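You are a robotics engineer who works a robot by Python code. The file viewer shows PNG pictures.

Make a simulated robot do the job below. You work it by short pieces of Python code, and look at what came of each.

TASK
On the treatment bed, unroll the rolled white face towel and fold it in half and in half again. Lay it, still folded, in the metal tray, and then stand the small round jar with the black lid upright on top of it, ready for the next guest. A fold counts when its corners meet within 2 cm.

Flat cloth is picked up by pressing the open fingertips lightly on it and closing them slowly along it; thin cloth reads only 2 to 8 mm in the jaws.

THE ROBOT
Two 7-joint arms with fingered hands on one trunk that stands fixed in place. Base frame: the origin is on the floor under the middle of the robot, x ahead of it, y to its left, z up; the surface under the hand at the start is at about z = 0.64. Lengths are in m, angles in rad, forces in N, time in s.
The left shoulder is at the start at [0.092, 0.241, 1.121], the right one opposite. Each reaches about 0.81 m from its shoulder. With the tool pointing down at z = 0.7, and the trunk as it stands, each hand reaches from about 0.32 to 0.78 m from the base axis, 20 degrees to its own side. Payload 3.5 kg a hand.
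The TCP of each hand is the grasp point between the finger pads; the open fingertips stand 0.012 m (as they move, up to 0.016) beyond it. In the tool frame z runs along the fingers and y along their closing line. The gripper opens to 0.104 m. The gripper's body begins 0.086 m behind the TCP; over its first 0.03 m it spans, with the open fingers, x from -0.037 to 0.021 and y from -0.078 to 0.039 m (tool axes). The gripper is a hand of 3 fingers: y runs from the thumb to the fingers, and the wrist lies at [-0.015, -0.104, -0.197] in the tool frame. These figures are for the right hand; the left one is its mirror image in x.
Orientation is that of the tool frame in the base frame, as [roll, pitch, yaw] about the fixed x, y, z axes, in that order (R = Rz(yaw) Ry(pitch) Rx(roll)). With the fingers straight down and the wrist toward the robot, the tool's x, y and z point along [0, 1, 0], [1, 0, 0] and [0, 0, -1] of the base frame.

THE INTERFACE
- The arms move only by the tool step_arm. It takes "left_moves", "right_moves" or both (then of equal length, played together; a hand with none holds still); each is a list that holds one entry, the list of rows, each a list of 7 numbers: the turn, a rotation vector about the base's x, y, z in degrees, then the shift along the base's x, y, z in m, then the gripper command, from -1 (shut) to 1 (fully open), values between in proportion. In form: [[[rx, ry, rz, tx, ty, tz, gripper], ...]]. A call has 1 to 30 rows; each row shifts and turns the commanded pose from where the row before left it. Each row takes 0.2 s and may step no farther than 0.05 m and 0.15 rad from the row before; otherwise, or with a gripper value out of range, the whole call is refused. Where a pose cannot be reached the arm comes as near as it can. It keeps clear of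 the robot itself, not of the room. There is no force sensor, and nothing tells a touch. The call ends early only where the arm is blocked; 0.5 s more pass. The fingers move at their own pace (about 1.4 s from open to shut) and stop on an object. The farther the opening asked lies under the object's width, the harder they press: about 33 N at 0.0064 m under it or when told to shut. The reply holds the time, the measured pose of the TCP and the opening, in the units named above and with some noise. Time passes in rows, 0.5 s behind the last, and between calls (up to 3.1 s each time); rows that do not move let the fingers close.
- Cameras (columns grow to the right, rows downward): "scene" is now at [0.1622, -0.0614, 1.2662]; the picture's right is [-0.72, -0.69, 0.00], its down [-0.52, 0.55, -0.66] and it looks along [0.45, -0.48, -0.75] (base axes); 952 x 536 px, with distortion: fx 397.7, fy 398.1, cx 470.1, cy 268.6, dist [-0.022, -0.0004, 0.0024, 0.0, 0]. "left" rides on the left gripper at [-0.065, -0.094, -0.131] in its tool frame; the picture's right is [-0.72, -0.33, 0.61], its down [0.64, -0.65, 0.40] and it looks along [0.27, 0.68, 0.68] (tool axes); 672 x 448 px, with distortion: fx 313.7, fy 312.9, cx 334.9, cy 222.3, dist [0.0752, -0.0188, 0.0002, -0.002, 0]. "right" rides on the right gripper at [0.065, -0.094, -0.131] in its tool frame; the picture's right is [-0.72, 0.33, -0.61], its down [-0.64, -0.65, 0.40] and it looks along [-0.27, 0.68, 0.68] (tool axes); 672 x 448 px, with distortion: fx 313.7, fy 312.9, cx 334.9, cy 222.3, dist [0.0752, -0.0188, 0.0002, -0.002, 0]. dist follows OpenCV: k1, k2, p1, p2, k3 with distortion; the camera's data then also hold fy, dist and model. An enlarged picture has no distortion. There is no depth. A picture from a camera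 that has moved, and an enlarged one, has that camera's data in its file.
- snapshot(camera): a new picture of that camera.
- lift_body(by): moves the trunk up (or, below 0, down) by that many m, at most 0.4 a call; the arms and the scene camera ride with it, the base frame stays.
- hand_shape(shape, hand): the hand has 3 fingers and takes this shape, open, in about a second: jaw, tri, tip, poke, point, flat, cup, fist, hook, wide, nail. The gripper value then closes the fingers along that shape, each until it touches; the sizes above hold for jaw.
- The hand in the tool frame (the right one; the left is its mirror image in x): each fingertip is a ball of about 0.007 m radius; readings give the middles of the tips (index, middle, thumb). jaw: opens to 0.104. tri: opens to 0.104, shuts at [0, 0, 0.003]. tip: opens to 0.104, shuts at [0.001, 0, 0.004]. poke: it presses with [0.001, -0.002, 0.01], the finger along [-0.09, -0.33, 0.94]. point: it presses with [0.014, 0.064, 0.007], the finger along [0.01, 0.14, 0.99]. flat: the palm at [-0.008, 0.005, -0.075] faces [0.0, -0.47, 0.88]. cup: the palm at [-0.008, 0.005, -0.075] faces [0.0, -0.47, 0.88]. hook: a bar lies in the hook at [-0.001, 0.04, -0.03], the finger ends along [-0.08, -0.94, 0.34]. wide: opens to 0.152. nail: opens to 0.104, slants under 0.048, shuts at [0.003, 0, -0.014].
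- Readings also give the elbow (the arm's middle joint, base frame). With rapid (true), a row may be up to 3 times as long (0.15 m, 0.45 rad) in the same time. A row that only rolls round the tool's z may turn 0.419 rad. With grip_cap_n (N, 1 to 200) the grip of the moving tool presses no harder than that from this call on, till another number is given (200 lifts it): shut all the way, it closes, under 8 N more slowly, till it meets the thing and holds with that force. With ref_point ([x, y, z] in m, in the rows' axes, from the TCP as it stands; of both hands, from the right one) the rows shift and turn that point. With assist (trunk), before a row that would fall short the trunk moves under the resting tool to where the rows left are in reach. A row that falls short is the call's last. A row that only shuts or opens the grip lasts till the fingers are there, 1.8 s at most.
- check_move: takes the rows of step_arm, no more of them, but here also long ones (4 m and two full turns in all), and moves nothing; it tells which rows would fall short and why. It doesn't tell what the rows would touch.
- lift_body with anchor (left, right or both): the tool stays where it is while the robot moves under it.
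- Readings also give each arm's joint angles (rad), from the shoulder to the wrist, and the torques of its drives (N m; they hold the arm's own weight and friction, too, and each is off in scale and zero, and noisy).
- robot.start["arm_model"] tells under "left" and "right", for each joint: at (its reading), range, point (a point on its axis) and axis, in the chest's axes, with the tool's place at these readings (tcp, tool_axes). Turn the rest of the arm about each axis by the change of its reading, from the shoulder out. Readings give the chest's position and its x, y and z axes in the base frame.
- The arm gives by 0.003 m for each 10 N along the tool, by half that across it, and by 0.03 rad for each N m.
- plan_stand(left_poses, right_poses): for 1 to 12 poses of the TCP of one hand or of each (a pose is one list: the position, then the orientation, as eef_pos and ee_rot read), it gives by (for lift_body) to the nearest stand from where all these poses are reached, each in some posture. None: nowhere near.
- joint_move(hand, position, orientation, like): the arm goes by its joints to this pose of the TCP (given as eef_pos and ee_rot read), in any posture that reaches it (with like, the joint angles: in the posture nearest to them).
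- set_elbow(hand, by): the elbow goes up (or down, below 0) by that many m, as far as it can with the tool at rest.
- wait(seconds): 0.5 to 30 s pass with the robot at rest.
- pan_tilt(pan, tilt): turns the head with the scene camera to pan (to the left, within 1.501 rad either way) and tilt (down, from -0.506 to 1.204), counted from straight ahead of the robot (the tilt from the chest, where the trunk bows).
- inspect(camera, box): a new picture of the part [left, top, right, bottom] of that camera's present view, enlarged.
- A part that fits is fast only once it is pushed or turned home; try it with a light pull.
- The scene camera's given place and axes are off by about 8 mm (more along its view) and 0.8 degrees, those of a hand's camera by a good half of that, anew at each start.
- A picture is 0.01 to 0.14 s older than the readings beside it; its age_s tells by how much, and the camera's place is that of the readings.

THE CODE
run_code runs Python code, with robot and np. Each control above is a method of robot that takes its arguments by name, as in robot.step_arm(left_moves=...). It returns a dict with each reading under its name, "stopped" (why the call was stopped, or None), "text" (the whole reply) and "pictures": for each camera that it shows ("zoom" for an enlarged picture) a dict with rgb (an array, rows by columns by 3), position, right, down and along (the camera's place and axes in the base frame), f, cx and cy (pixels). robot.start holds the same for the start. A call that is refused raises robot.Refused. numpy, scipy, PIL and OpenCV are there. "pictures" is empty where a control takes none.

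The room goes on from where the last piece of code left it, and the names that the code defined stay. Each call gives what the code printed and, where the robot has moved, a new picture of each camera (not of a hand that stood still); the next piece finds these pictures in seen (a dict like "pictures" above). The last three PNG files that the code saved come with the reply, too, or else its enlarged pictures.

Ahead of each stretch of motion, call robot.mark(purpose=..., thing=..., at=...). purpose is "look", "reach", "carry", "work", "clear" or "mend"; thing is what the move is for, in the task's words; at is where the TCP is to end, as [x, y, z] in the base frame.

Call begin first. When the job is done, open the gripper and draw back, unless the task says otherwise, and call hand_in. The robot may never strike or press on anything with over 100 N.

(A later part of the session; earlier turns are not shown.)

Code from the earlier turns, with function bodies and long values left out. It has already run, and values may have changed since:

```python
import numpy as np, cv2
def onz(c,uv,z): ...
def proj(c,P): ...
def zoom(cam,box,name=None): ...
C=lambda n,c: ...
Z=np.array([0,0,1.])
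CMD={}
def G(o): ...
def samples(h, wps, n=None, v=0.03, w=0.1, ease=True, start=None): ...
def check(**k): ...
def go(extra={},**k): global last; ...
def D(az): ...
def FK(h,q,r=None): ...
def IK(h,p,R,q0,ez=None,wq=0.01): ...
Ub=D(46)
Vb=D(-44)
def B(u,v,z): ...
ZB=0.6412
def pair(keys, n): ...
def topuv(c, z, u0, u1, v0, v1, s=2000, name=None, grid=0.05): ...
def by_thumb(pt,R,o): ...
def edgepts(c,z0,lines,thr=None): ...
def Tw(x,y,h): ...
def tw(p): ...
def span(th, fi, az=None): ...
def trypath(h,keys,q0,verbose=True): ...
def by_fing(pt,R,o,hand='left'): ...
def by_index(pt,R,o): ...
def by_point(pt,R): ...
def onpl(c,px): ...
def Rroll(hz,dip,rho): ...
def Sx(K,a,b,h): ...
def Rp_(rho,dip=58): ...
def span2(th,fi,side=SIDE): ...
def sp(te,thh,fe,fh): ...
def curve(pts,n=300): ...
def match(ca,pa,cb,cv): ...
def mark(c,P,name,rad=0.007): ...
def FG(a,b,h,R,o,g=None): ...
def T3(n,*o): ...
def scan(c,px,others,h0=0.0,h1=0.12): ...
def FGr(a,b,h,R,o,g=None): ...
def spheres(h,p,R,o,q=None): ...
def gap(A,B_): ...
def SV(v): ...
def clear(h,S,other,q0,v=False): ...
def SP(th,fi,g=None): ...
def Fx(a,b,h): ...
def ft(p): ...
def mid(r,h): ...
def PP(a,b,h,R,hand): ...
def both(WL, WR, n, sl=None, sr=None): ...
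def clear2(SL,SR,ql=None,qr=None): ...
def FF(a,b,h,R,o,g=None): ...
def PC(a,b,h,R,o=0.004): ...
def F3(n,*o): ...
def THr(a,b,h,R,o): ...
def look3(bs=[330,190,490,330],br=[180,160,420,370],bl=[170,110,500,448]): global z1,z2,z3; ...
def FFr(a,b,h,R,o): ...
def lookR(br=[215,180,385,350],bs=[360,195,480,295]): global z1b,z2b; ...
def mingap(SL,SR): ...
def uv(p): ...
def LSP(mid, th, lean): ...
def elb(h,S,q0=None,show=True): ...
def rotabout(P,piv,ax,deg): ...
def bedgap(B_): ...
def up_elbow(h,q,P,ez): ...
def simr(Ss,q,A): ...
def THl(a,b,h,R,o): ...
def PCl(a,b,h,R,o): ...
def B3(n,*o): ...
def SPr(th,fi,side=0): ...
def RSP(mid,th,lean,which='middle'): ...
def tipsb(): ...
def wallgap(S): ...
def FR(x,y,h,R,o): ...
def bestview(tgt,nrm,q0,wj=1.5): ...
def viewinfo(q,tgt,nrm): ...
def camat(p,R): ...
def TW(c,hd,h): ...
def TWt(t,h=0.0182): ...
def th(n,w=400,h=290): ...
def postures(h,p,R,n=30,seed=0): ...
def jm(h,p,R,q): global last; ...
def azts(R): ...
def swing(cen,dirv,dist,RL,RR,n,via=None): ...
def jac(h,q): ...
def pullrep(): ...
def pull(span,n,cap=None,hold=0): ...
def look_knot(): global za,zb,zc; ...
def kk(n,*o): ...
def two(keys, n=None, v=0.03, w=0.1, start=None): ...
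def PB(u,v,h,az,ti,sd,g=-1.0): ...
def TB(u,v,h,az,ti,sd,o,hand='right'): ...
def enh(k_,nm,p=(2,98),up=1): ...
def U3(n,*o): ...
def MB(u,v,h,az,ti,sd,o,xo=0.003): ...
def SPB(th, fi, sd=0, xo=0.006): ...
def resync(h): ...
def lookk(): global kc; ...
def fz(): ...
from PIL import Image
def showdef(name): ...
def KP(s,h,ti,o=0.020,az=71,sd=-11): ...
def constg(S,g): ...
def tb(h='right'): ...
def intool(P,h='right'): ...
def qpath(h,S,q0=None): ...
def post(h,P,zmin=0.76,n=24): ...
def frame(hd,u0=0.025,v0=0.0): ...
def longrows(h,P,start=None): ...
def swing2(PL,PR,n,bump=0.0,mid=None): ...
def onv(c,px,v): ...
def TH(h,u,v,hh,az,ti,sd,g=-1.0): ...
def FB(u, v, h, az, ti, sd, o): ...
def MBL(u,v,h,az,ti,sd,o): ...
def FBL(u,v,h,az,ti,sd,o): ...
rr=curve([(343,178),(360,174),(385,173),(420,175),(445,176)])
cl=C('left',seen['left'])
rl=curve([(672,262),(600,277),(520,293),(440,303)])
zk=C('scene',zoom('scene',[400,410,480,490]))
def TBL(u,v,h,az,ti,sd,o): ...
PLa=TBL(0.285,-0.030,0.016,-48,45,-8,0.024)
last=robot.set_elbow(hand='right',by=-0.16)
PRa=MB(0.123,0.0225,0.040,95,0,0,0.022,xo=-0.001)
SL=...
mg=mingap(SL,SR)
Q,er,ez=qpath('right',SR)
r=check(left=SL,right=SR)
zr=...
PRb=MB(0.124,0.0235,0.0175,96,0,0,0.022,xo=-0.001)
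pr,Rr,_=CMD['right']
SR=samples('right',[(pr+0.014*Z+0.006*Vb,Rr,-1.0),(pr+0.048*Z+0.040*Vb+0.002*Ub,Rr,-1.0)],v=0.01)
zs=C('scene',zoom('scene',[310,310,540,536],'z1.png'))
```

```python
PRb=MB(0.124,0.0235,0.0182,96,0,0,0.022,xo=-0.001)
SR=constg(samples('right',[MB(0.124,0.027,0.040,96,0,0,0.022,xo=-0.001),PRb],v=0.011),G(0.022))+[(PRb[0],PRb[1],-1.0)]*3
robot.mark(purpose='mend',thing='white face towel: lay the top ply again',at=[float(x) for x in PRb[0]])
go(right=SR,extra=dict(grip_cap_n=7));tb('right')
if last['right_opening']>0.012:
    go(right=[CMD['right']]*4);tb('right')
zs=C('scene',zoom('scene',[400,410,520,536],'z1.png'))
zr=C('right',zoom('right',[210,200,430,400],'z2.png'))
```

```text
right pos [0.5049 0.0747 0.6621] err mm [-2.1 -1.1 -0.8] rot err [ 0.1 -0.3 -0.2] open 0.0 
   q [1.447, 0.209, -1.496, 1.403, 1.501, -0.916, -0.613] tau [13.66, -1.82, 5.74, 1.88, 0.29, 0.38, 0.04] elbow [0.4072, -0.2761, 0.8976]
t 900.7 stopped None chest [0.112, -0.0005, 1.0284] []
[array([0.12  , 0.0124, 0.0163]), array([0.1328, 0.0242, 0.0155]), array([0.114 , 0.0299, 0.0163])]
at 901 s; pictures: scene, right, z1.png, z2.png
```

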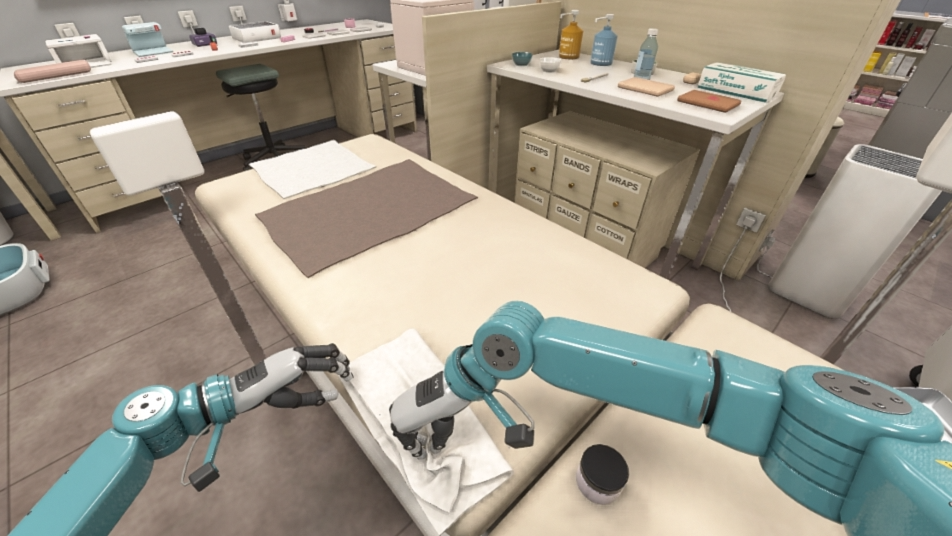

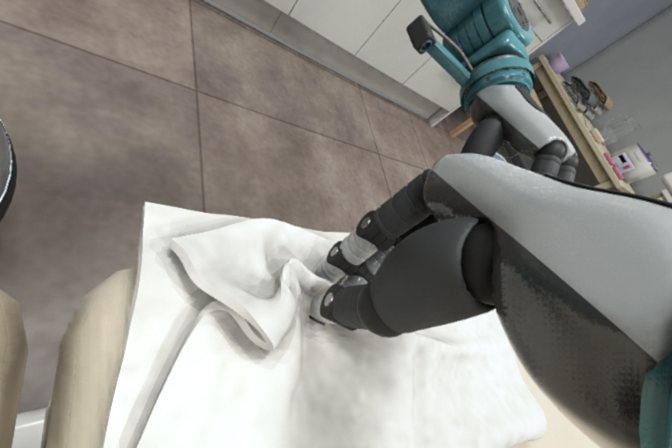

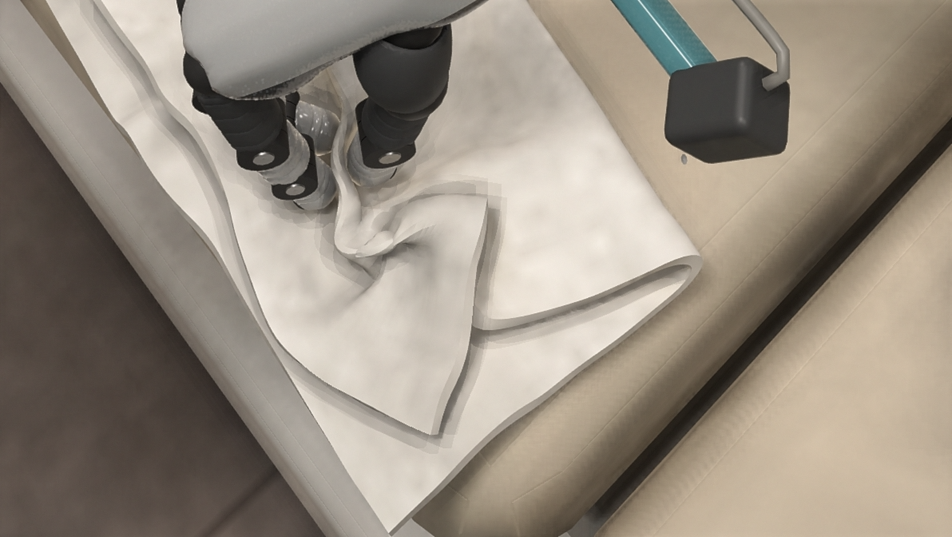

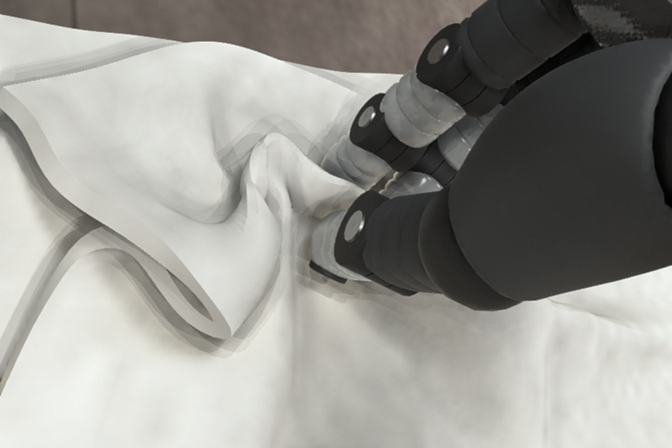

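```python
for n in ['two','go','constg','TB','TBL','MB','FB','TH','PB','tb','topuv','qpath','samples','swing2','check','C','zoom','U3','Rtool']:
    try:
        showdef(n)
    except Exception as e:
        print(n,'ERR',e)
print(tb('right'));print(tb('left'))
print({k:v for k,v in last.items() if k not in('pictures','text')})
```

```text
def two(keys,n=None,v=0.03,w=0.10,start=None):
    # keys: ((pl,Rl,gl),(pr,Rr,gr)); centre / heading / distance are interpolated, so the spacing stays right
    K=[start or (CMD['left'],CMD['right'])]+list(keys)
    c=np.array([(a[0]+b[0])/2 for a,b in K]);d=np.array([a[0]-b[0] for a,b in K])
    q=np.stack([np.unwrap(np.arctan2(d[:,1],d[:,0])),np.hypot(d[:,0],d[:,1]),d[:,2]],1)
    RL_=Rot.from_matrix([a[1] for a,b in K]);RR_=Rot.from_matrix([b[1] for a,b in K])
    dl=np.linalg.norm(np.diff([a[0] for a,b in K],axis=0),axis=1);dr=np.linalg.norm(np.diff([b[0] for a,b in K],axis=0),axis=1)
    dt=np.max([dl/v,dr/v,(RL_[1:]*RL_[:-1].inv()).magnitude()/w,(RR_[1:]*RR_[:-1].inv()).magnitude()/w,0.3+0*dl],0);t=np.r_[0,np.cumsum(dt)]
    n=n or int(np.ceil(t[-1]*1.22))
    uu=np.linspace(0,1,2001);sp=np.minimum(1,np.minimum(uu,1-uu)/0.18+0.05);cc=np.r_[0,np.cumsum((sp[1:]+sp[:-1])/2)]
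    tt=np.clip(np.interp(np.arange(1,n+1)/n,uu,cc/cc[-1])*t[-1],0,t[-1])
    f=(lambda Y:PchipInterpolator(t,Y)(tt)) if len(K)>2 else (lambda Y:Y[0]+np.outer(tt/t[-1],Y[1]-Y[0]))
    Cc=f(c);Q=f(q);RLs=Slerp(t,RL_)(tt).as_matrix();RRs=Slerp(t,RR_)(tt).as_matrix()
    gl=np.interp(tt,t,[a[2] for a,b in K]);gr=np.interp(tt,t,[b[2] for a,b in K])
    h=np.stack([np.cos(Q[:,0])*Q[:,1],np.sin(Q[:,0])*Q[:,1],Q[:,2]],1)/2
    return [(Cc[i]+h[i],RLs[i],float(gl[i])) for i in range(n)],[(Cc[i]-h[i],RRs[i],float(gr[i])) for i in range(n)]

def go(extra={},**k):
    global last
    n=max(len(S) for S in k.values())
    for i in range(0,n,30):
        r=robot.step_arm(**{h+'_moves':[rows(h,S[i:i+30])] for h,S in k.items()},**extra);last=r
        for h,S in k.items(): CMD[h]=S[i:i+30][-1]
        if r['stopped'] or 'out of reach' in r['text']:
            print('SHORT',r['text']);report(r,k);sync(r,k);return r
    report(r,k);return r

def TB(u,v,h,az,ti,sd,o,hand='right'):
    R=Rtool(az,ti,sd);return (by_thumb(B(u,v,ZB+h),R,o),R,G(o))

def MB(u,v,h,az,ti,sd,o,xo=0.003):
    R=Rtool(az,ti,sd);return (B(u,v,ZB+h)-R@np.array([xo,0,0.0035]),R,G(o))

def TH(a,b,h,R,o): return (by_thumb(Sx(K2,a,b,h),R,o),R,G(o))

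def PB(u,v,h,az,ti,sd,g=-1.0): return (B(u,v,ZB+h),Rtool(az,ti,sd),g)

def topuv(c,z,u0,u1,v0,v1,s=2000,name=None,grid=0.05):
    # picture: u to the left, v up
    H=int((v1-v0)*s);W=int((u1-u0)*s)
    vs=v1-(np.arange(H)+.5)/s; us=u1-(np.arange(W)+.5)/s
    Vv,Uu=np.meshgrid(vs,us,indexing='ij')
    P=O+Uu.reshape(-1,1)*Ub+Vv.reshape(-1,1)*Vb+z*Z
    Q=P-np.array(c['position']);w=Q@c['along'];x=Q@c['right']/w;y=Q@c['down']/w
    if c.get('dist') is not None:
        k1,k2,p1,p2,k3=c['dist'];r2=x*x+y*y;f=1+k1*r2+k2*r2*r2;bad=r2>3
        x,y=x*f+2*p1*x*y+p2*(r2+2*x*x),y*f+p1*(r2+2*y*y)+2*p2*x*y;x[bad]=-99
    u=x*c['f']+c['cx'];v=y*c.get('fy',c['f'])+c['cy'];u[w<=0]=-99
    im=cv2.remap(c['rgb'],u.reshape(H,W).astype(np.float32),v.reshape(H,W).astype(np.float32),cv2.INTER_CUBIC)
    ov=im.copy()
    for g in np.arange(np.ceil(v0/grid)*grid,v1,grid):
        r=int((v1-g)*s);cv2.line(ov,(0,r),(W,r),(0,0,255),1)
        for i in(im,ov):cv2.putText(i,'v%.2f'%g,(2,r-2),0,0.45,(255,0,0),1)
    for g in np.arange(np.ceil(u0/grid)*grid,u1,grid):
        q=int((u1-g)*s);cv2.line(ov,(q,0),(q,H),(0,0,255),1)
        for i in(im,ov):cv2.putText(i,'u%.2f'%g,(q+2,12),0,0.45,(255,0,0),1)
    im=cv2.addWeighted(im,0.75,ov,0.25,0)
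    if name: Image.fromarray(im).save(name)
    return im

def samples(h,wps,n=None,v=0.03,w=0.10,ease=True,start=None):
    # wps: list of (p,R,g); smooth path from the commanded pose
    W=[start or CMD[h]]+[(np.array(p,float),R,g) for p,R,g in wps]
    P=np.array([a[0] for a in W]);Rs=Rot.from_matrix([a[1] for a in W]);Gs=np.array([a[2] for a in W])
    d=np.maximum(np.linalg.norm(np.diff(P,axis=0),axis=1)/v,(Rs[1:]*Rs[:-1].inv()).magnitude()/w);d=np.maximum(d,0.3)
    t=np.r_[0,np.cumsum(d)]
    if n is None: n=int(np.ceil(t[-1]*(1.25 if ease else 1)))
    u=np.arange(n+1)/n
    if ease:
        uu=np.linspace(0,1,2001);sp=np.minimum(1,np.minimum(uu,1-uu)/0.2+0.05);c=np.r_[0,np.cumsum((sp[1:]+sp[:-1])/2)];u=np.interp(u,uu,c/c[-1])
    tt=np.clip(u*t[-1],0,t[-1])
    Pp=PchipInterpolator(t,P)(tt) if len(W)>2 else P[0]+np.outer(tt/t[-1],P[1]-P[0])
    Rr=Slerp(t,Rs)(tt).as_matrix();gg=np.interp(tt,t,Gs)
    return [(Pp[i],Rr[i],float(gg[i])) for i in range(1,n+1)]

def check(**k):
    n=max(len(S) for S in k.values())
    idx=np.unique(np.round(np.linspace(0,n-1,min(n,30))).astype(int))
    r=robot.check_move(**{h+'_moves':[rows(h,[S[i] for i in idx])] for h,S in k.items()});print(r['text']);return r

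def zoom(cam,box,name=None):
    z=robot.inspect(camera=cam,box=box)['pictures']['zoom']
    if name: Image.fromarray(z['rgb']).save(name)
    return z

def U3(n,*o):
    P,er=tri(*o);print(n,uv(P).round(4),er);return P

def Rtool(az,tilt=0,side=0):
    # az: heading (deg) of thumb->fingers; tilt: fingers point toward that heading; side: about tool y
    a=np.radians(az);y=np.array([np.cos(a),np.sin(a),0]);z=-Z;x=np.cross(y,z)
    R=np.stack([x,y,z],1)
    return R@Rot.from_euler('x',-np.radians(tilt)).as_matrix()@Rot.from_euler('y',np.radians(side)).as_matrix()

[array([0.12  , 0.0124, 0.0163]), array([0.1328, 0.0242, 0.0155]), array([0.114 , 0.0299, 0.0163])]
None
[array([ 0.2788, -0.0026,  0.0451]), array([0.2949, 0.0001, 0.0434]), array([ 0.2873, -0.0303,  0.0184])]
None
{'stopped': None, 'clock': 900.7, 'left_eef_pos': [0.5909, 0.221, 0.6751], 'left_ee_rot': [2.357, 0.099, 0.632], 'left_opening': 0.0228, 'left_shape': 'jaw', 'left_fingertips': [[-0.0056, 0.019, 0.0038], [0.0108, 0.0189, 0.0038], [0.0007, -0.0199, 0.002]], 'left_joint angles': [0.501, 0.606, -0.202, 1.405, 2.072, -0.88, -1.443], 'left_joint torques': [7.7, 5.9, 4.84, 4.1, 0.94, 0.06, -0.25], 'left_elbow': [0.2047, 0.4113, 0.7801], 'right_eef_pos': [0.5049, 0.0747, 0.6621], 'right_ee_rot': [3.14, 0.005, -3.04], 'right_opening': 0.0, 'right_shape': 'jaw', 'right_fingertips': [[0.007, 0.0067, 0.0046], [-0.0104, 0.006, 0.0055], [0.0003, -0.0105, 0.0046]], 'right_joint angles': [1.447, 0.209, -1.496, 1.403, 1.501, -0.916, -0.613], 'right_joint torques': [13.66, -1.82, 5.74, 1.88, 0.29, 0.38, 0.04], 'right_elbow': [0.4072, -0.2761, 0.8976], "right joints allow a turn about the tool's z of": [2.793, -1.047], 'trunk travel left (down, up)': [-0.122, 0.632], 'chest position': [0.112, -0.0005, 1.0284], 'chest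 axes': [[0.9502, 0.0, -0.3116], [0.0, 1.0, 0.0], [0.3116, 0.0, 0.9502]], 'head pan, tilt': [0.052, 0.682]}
at 901 s; pictures: none, as the robot has not moved
```

```python
s=robot.snapshot(camera='scene')['pictures']['scene']
Image.fromarray(s['rgb']).save('s.png')
l=robot.snapshot(camera='left')['pictures']['left']
r_=robot.snapshot(camera='right')['pictures']['right']
Image.fromarray(np.hstack([l['rgb'],r_['rgb']])).save('lr.png')
import inspect as _i
for n in ['constg','TBL','MBL','FB','TH','tb','qpath','swing2','C','G','by_thumb']:
    print(n, globals().get(n))
p=[proj(s,B(u,v,ZB)) for u,v in[(0,0),(0.35,0),(0,0.17),(0.35,0.17)]];print(p)
z=zoom('scene',[250,170,520,340],'z.png')
```

```text
constg <function constg at 0x7fa2ccda7f60>
TBL <function TBL at 0x7fa2ccda4900>
MBL <function MBL at 0x7fa2ccdf2160>
FB <function FB at 0x7fa2ccd67880>
TH <function TH at 0x7fa2ccda5b20>
tb <function tb at 0x7fa2ccda7420>
qpath <function qpath at 0x7fa2cd662980>
swing2 <function swing2 at 0x7fa2ccd8c4a0>
C <function <lambda> at 0x7fa2cdf474c0>
G <function G at 0x7fa2cdf61120>
by_thumb <function by_thumb at 0x7fa2cdb000e0>
[array([[478.6875, 543.0516]]), array([[332.7229, 364.2926]]), array([[566.5569, 446.4442]]), array([[414.7384, 314.1337]])]
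at 901 s; pictures: s.png, lr.png, z.png
```

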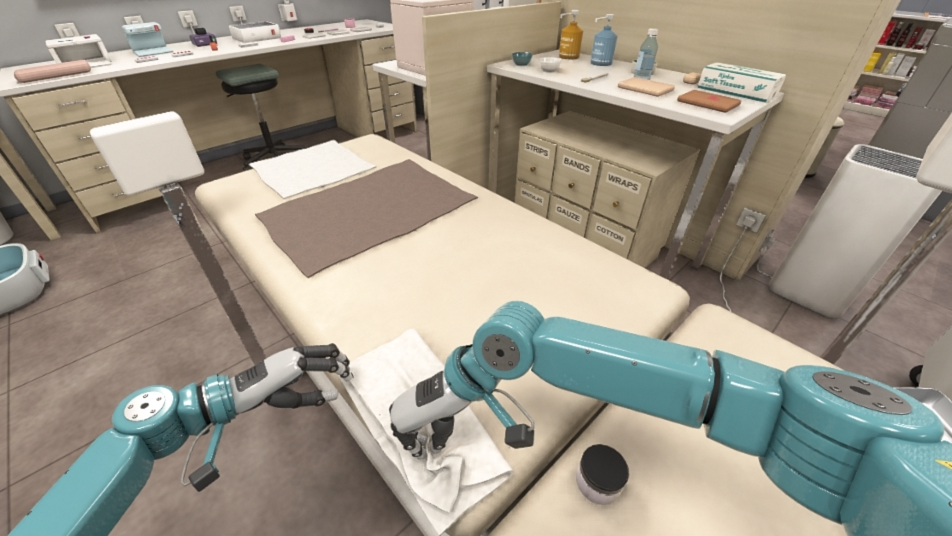

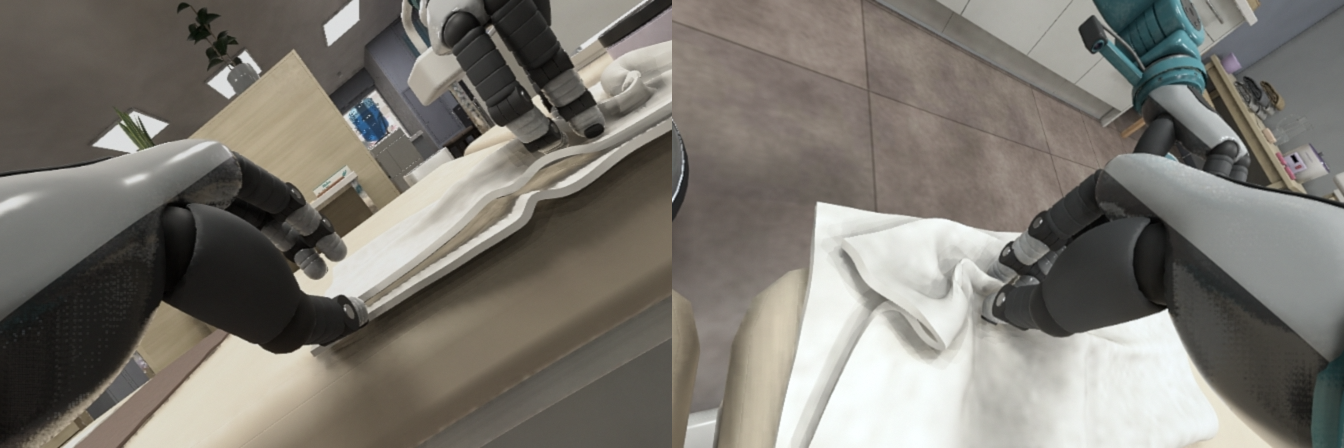

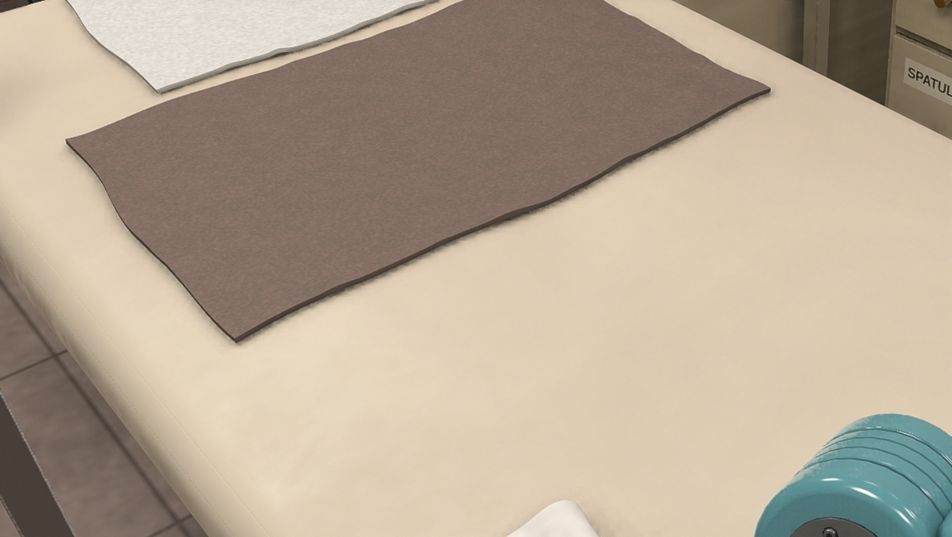

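```python
z=zoom('scene',[300,320,560,536],'z.png')
z2=zoom('right',[100,160,460,400],'z2.png')
z3=zoom('left',[300,20,672,360],'z3.png')
print(CMD['right'][0],uv(CMD['right'][0]),CMD['right'][2]);print(uv(CMD['left'][0]),CMD['left'][2])
```

```text
[0.507  0.0758 0.6629] [0.1232 0.0229 0.0217] -1.0
[ 0.2846 -0.0187  0.0315] -0.5384615384615384
at 901 s; pictures: z.png, z2.png, z3.png
```

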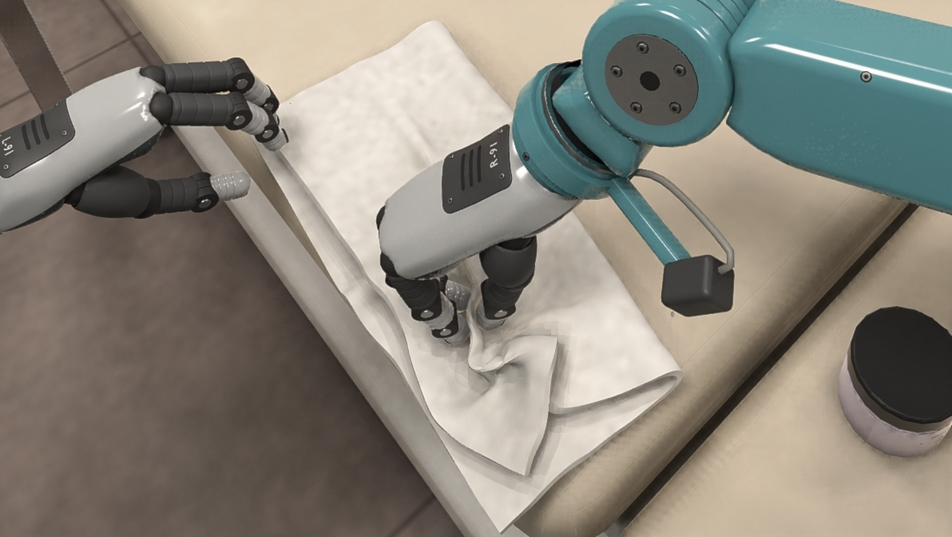

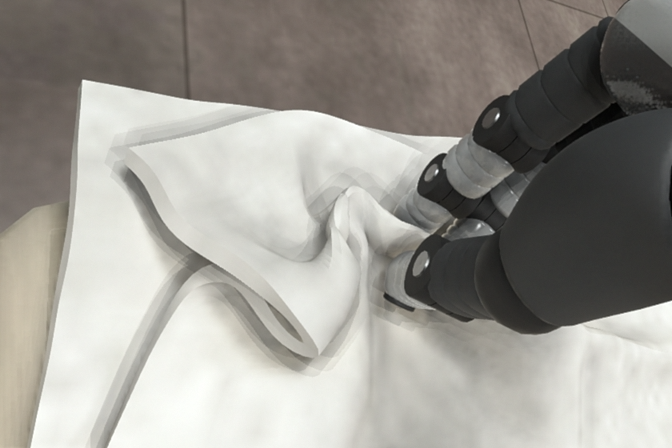

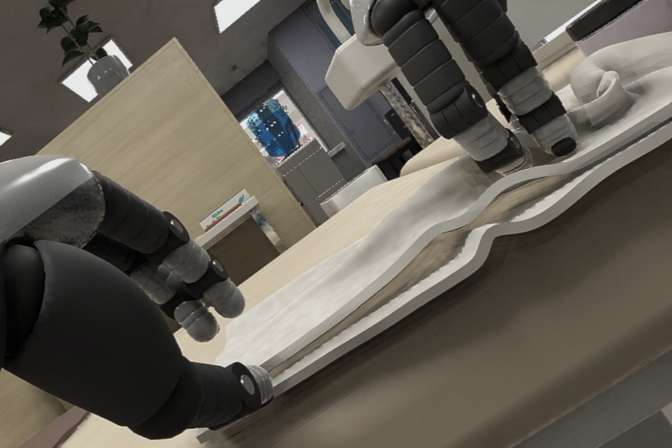

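```python
P1=PB(0.123,0.033,0.040,96,0,0,-1);P2=PB(0.123,0.050,0.060,96,0,0,-1)
S=samples('right',[P1,P2],v=0.008)
print(len(S));Q=qpath('right',S);print(np.round(Q[0][-1],2),Q[1:])
robot.mark(purpose='work',thing='white face towel (top ply of the first fold)',at=list(P2[0]))
go(right=S,extra=dict(grip_cap_n=7))
z=zoom('scene',[300,320,560,536],'z.png')
z3=zoom('left',[300,0,672,340],'z3.png')
tb('right')
```

```text
8
[ 1.52  0.24 -1.44  1.4   1.58 -1.   -0.65] (np.float64(2.215331133129501e-07), np.float64(0.897942846573643))
right pos [0.5253 0.0561 0.6996] err mm [-1.1 -0.6 -1.6] rot err [ 0.1 -0.3 -0.2] open 0.0 
   q [1.504, 0.255, -1.436, 1.419, 1.567, -0.997, -0.644] tau [14.3, -1.53, 6.18, 1.6, 0.39, 0.37, 0.02] elbow [0.4085, -0.2874, 0.9125]
t 902.9 stopped None chest [0.112, -0.0005, 1.0284] []
[array([0.1198, 0.0417, 0.0539]), array([0.1343, 0.0538, 0.0537]), array([0.1148, 0.0575, 0.0538])]
at 903 s; pictures: scene, right, z.png, z3.png
```

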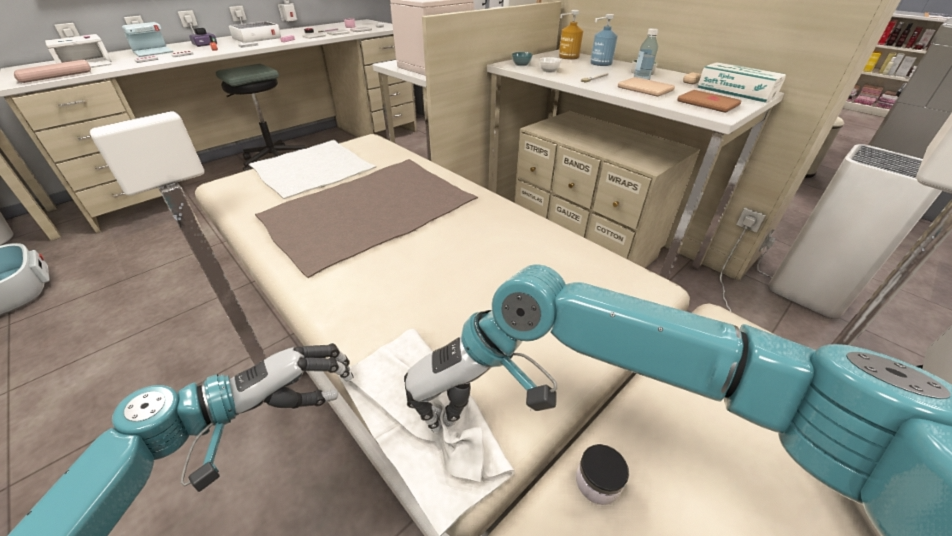

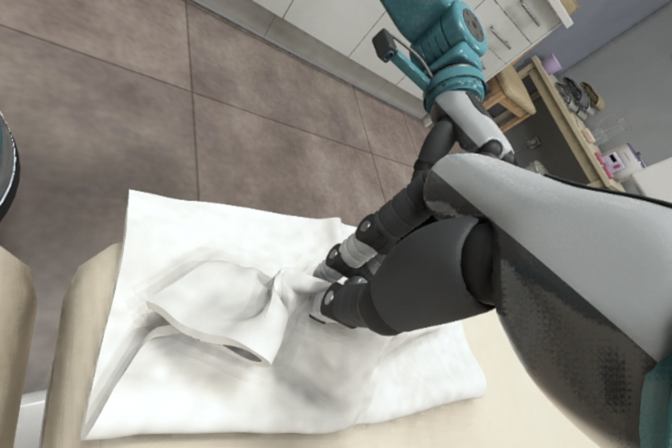

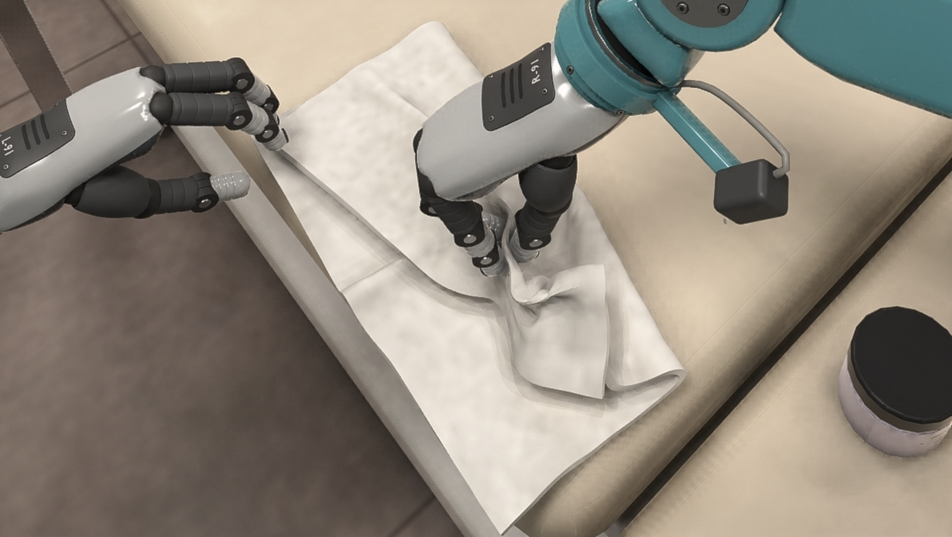

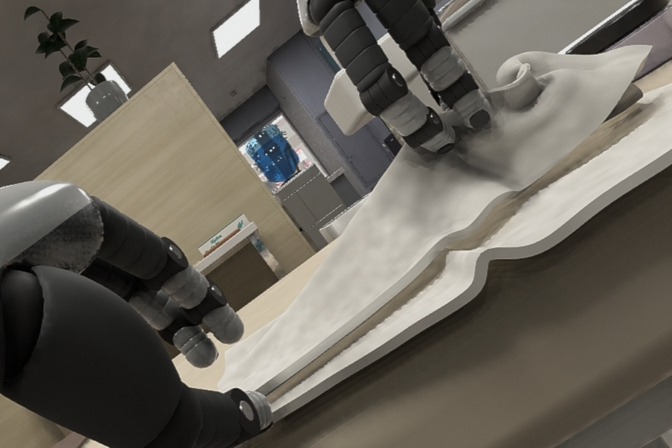

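```python
P2=PB(0.125,0.072,0.090,96,0,0,-1)
S=samples('right',[P2],v=0.009)
robot.mark(purpose='work',thing='white face towel (top ply of the first fold)',at=list(P2[0]))
go(right=S)
z=zoom('scene',[300,310,560,536],'z.png')
z3=zoom('left',[280,0,672,340],'z3.png')
tb('right')
```

```text
right pos [0.5413 0.0429 0.7299] err mm [-2.3 -0.  -1.3] rot err [ 0.1 -0.3 -0.2] open 0.0 
   q [1.552, 0.278, -1.389, 1.408, 1.621, -1.065, -0.674] tau [14.8, -1.82, 6.24, 1.24, 0.43, 0.35, 0.03] elbow [0.4152, -0.2969, 0.9279]
t 904.7 stopped None chest [0.112, -0.0005, 1.0284] []
[array([0.1215, 0.0624, 0.0842]), array([0.1359, 0.0745, 0.084 ]), array([0.1164, 0.0782, 0.0841])]
at 905 s; pictures: scene, right, z.png, z3.png
```

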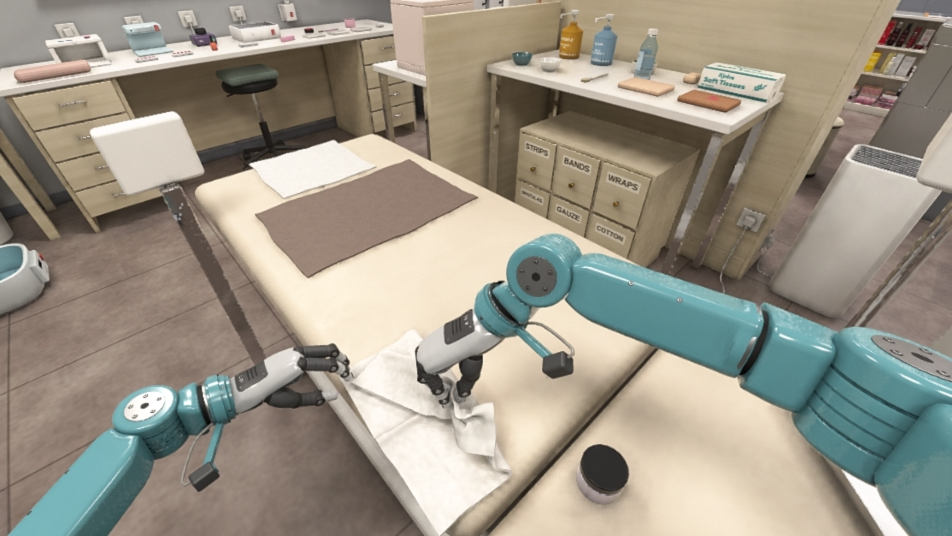

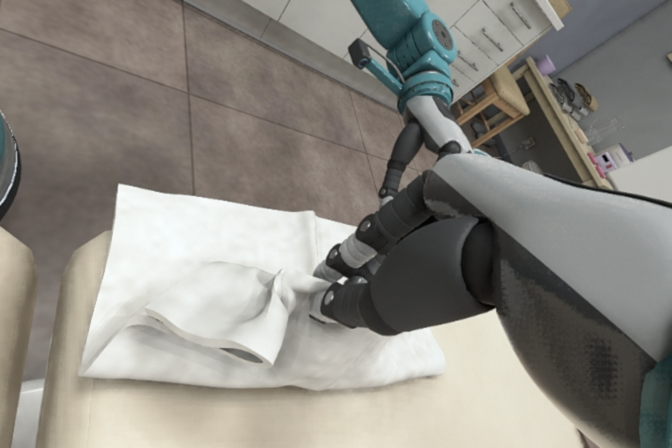

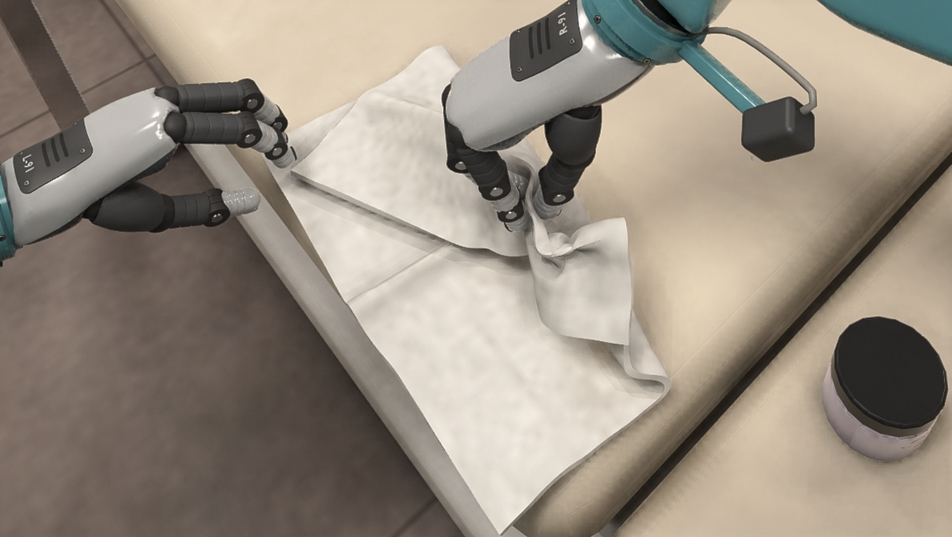

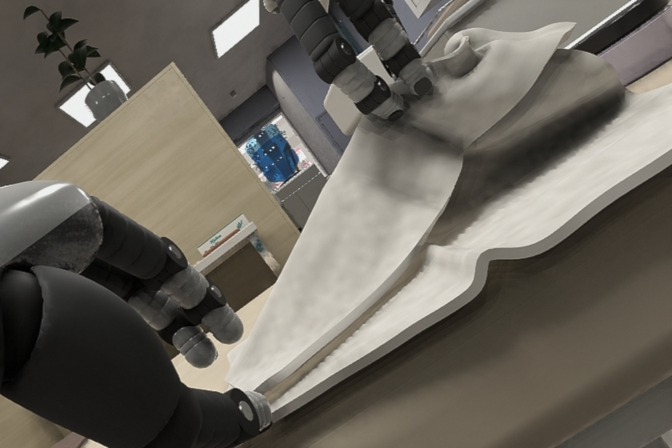

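```python
import inspect as ins
cs=C('scene',z);cl=C('left',z3)
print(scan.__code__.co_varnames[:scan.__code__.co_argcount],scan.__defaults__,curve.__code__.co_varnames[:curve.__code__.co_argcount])
edgeL=[(255,388),(330,328),(400,266),(428,234),(452,182),(462,152)]
def scan2(c,px,c2,poly,h0=0.0,h1=0.12):
    poly=np.array(poly,float);t=np.linspace(0,1,60)[:,None];pts=np.vstack([a+(b-a)*t for a,b in zip(poly[:-1],poly[1:])])
    best=None
    for h in np.arange(h0,h1,0.0005):
        P=onz(c,px[0],px[1],ZB+h) if onz.__code__.co_argcount>=4 else onz(c,px,ZB+h)
        q=np.ravel(proj(c2,P));d=np.min(np.linalg.norm(pts-q,axis=1))
        if best is None or d<best[0]:best=(d,P)
    return uv(best[1]).round(4),round(best[0],1)
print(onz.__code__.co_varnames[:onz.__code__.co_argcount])
for px in [(293,171),(330,188),(380,212),(420,229),(450,241),(490,251),(525,255)]:
    print(px,scan2(cs,px,cl,edgeL))
```

```text
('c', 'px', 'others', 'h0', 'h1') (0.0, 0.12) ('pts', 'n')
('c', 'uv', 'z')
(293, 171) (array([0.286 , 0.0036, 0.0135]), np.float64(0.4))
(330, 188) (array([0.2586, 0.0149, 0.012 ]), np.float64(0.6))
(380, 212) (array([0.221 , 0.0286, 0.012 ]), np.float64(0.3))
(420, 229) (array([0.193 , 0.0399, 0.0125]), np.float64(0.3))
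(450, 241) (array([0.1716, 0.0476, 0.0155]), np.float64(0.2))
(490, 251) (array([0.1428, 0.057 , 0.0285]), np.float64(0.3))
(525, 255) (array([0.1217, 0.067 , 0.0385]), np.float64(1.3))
at 905 s; pictures: none, as the robot has not moved
```

```python
z4=zoom('left',[340,120,560,330],'z4.png')
z5=zoom('scene',[335,325,455,435],'z5.png')
im=topuv(cs,ZB+0.008,0.0,0.38,-0.06,0.18,s=2400,name='t.png')
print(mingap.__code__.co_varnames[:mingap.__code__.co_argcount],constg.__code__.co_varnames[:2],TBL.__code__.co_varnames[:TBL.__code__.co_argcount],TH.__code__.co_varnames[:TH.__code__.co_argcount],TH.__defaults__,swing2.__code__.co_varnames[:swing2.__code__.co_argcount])
```

```text
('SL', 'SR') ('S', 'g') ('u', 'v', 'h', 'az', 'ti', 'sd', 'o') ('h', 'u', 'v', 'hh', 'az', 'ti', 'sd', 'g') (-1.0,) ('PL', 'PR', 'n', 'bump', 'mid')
at 905 s; pictures: z4.png, z5.png, t.png
```

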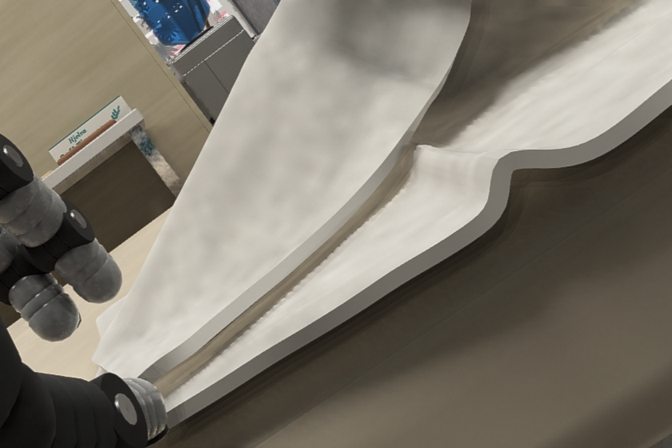

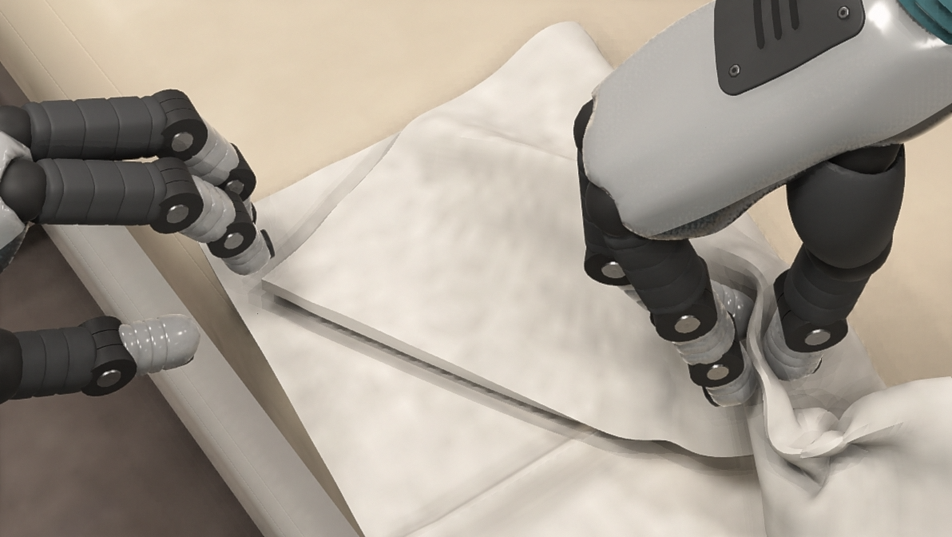

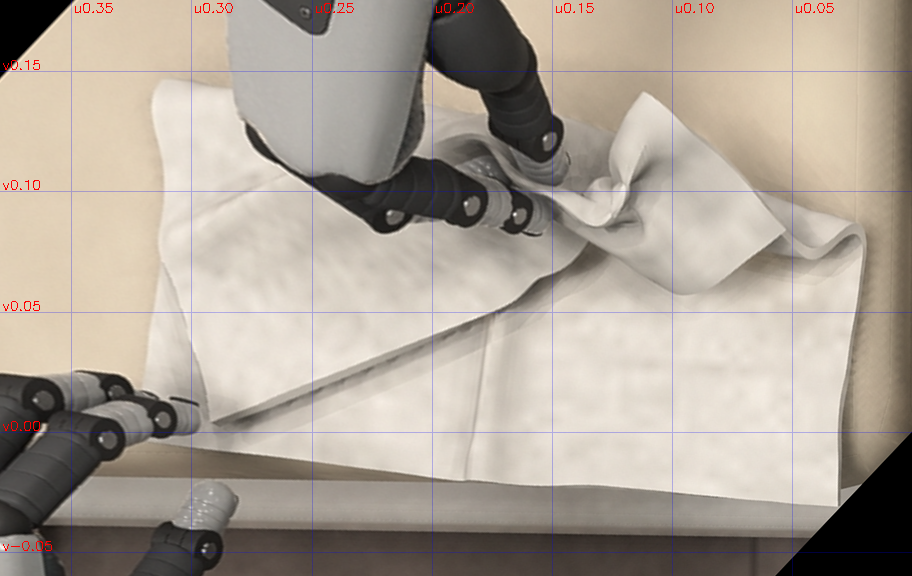

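```python
o=0.024
W=[TBL(0.270,-0.014,0.0115,-32,48,-8,o),TBL(0.272,0.000,0.0108,-32,48,-8,o),TBL(0.274,0.007,0.0125,-32,48,-8,o),TBL(0.277,0.015,0.021,-32,48,-8,o),TBL(0.279,0.021,0.029,-32,48,-8,o)]
S=constg(samples('left',W,v=0.006,w=0.08),CMD['left'][2])
print(len(S));Q=qpath('left',S);print(np.round(Q[0][-1],2),Q[1:])
print(mingap(S,[CMD['right']]*len(S)))
r=check(left=S)
```

```text
14
[ 0.44  0.52 -0.26  1.59  1.91 -0.44 -1.3 ] (np.float64(7.649802789576698e-07), np.float64(0.7553877515480353))
gap 0.105 jar 0.154
0.1054205667831493
every row is in reach
left fingertips at the last pose, as now bent (base frame): [[0.633, 0.17, 0.699], [0.643, 0.184, 0.698], [0.614, 0.189, 0.67]]
at 905 s; pictures: scene
```

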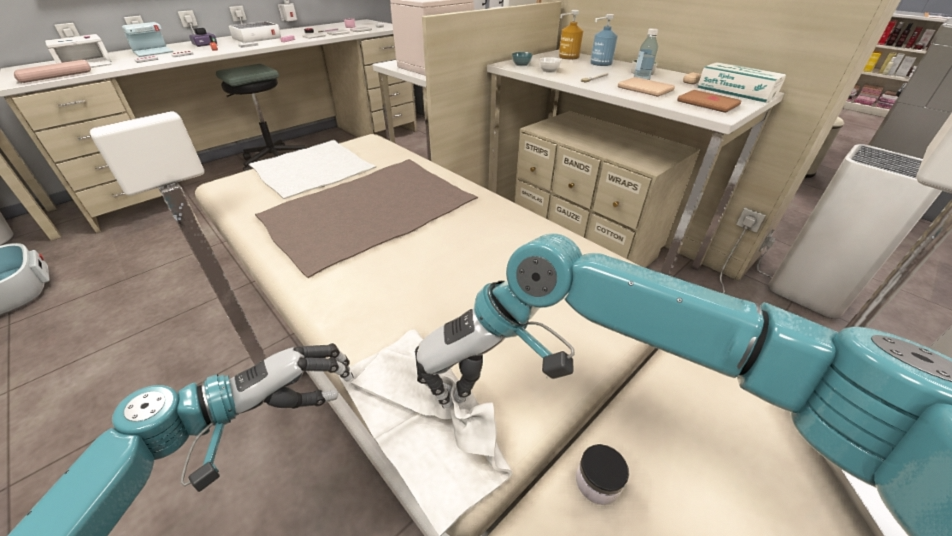

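```python
robot.mark(purpose='reach',thing='white face towel (left top corner)',at=list(S[-1][0]))
go(left=S)
z5=zoom('scene',[325,315,455,435],'z5.png')
z4=zoom('left',[300,120,560,350],'z4.png')
tb('left')
```

```text
left pos [0.6243 0.1851 0.6872] err mm [1.3 1.2 0.9] rot err [-0.   0.2  0.1] open 0.0228 
   q [0.445, 0.545, -0.291, 1.595, 1.932, -0.414, -1.297] tau [7.22, 4.42, 4.69, 4.43, 0.69, 0.24, -0.31] elbow [0.1896, 0.3907, 0.7644]
t 908.0 stopped None chest [0.112, 0.0012, 1.027] []
[array([0.2806, 0.0472, 0.0581]), array([0.2968, 0.0453, 0.0564]), array([0.2812, 0.0196, 0.0299])]
at 908 s; pictures: scene, left, z5.png, z4.png
```

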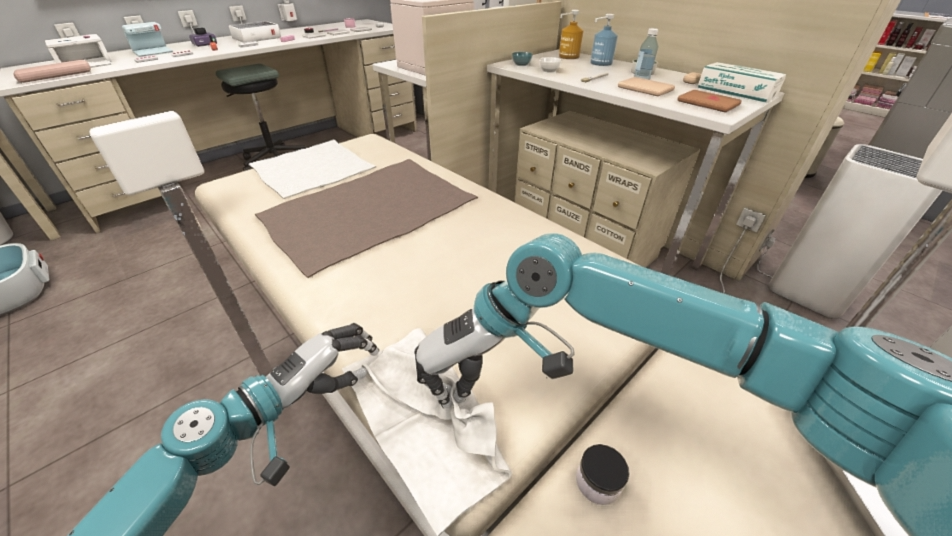

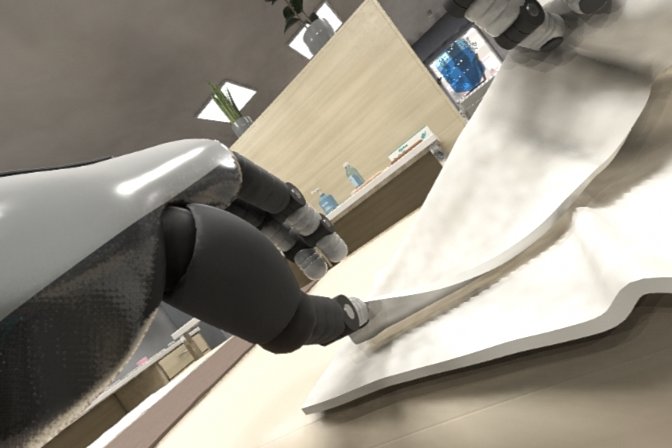

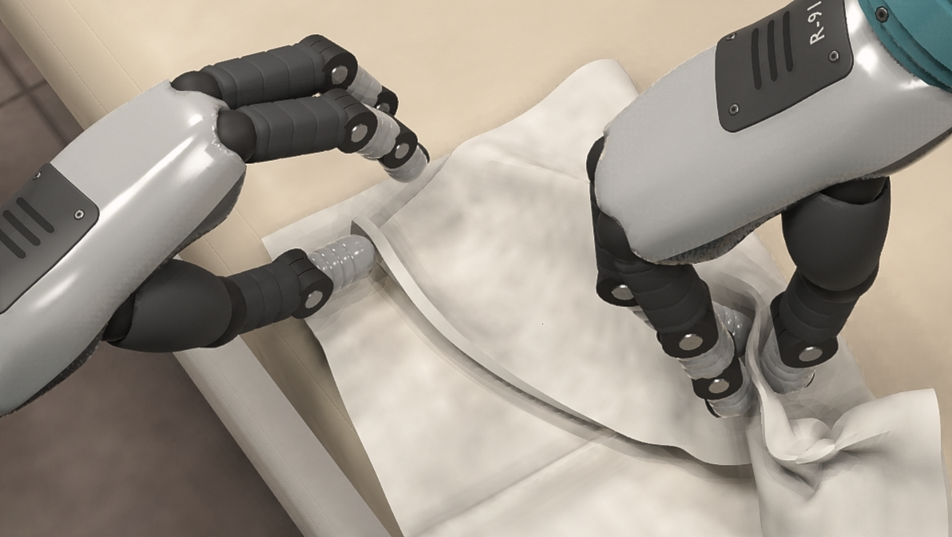

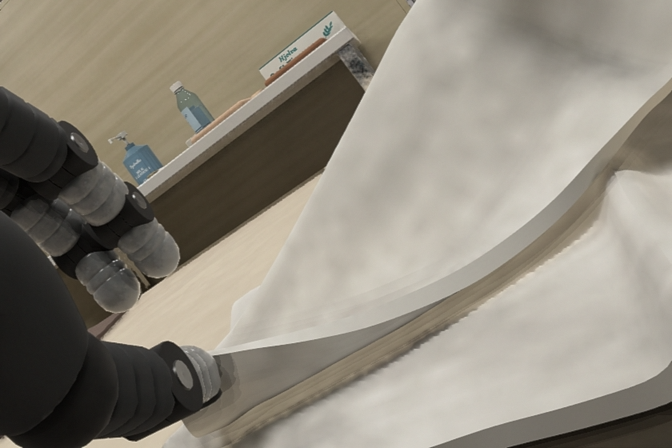

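```python
W=[TBL(0.280,0.025,0.021,-32,38,-8,o),TBL(0.281,0.030,0.0135,-32,28,-8,o)]
S=constg(samples('left',W,v=0.006,w=0.07),CMD['left'][2])
print(len(S));Q=qpath('left',S);print(np.round(Q[0][-1],2),Q[1:]);mingap(S,[CMD['right']]*len(S))
go(left=S)
z5=zoom('scene',[325,305,455,425],'z5.png')
z4=zoom('left',[280,170,500,390],'z4.png')
tb('left')
```

```text
7
[ 0.69  0.66 -0.56  1.61  1.17 -0.51 -0.33] (np.float64(4.642370584094808e-06), np.float64(0.768800215972576))
gap 0.106 jar 0.154
left pos [0.6352 0.1781 0.6678] err mm [0.2 1.6 1.6] rot err [-0.2  0.2  0.4] open 0.0229 
   q [0.787, 0.763, -0.747, 1.611, 1.178, -0.391, -0.204] tau [9.36, 4.37, 6.44, 3.42, 0.21, 0.72, -0.24] elbow [0.2519, 0.4367, 0.8244]
t 909.6 stopped None chest [0.1118, 0.0011, 1.0275] []
[array([0.2839, 0.063 , 0.0329]), array([0.2999, 0.0605, 0.0307]), array([0.2827, 0.0277, 0.0154])]
at 910 s; pictures: scene, left, z5.png, z4.png
```

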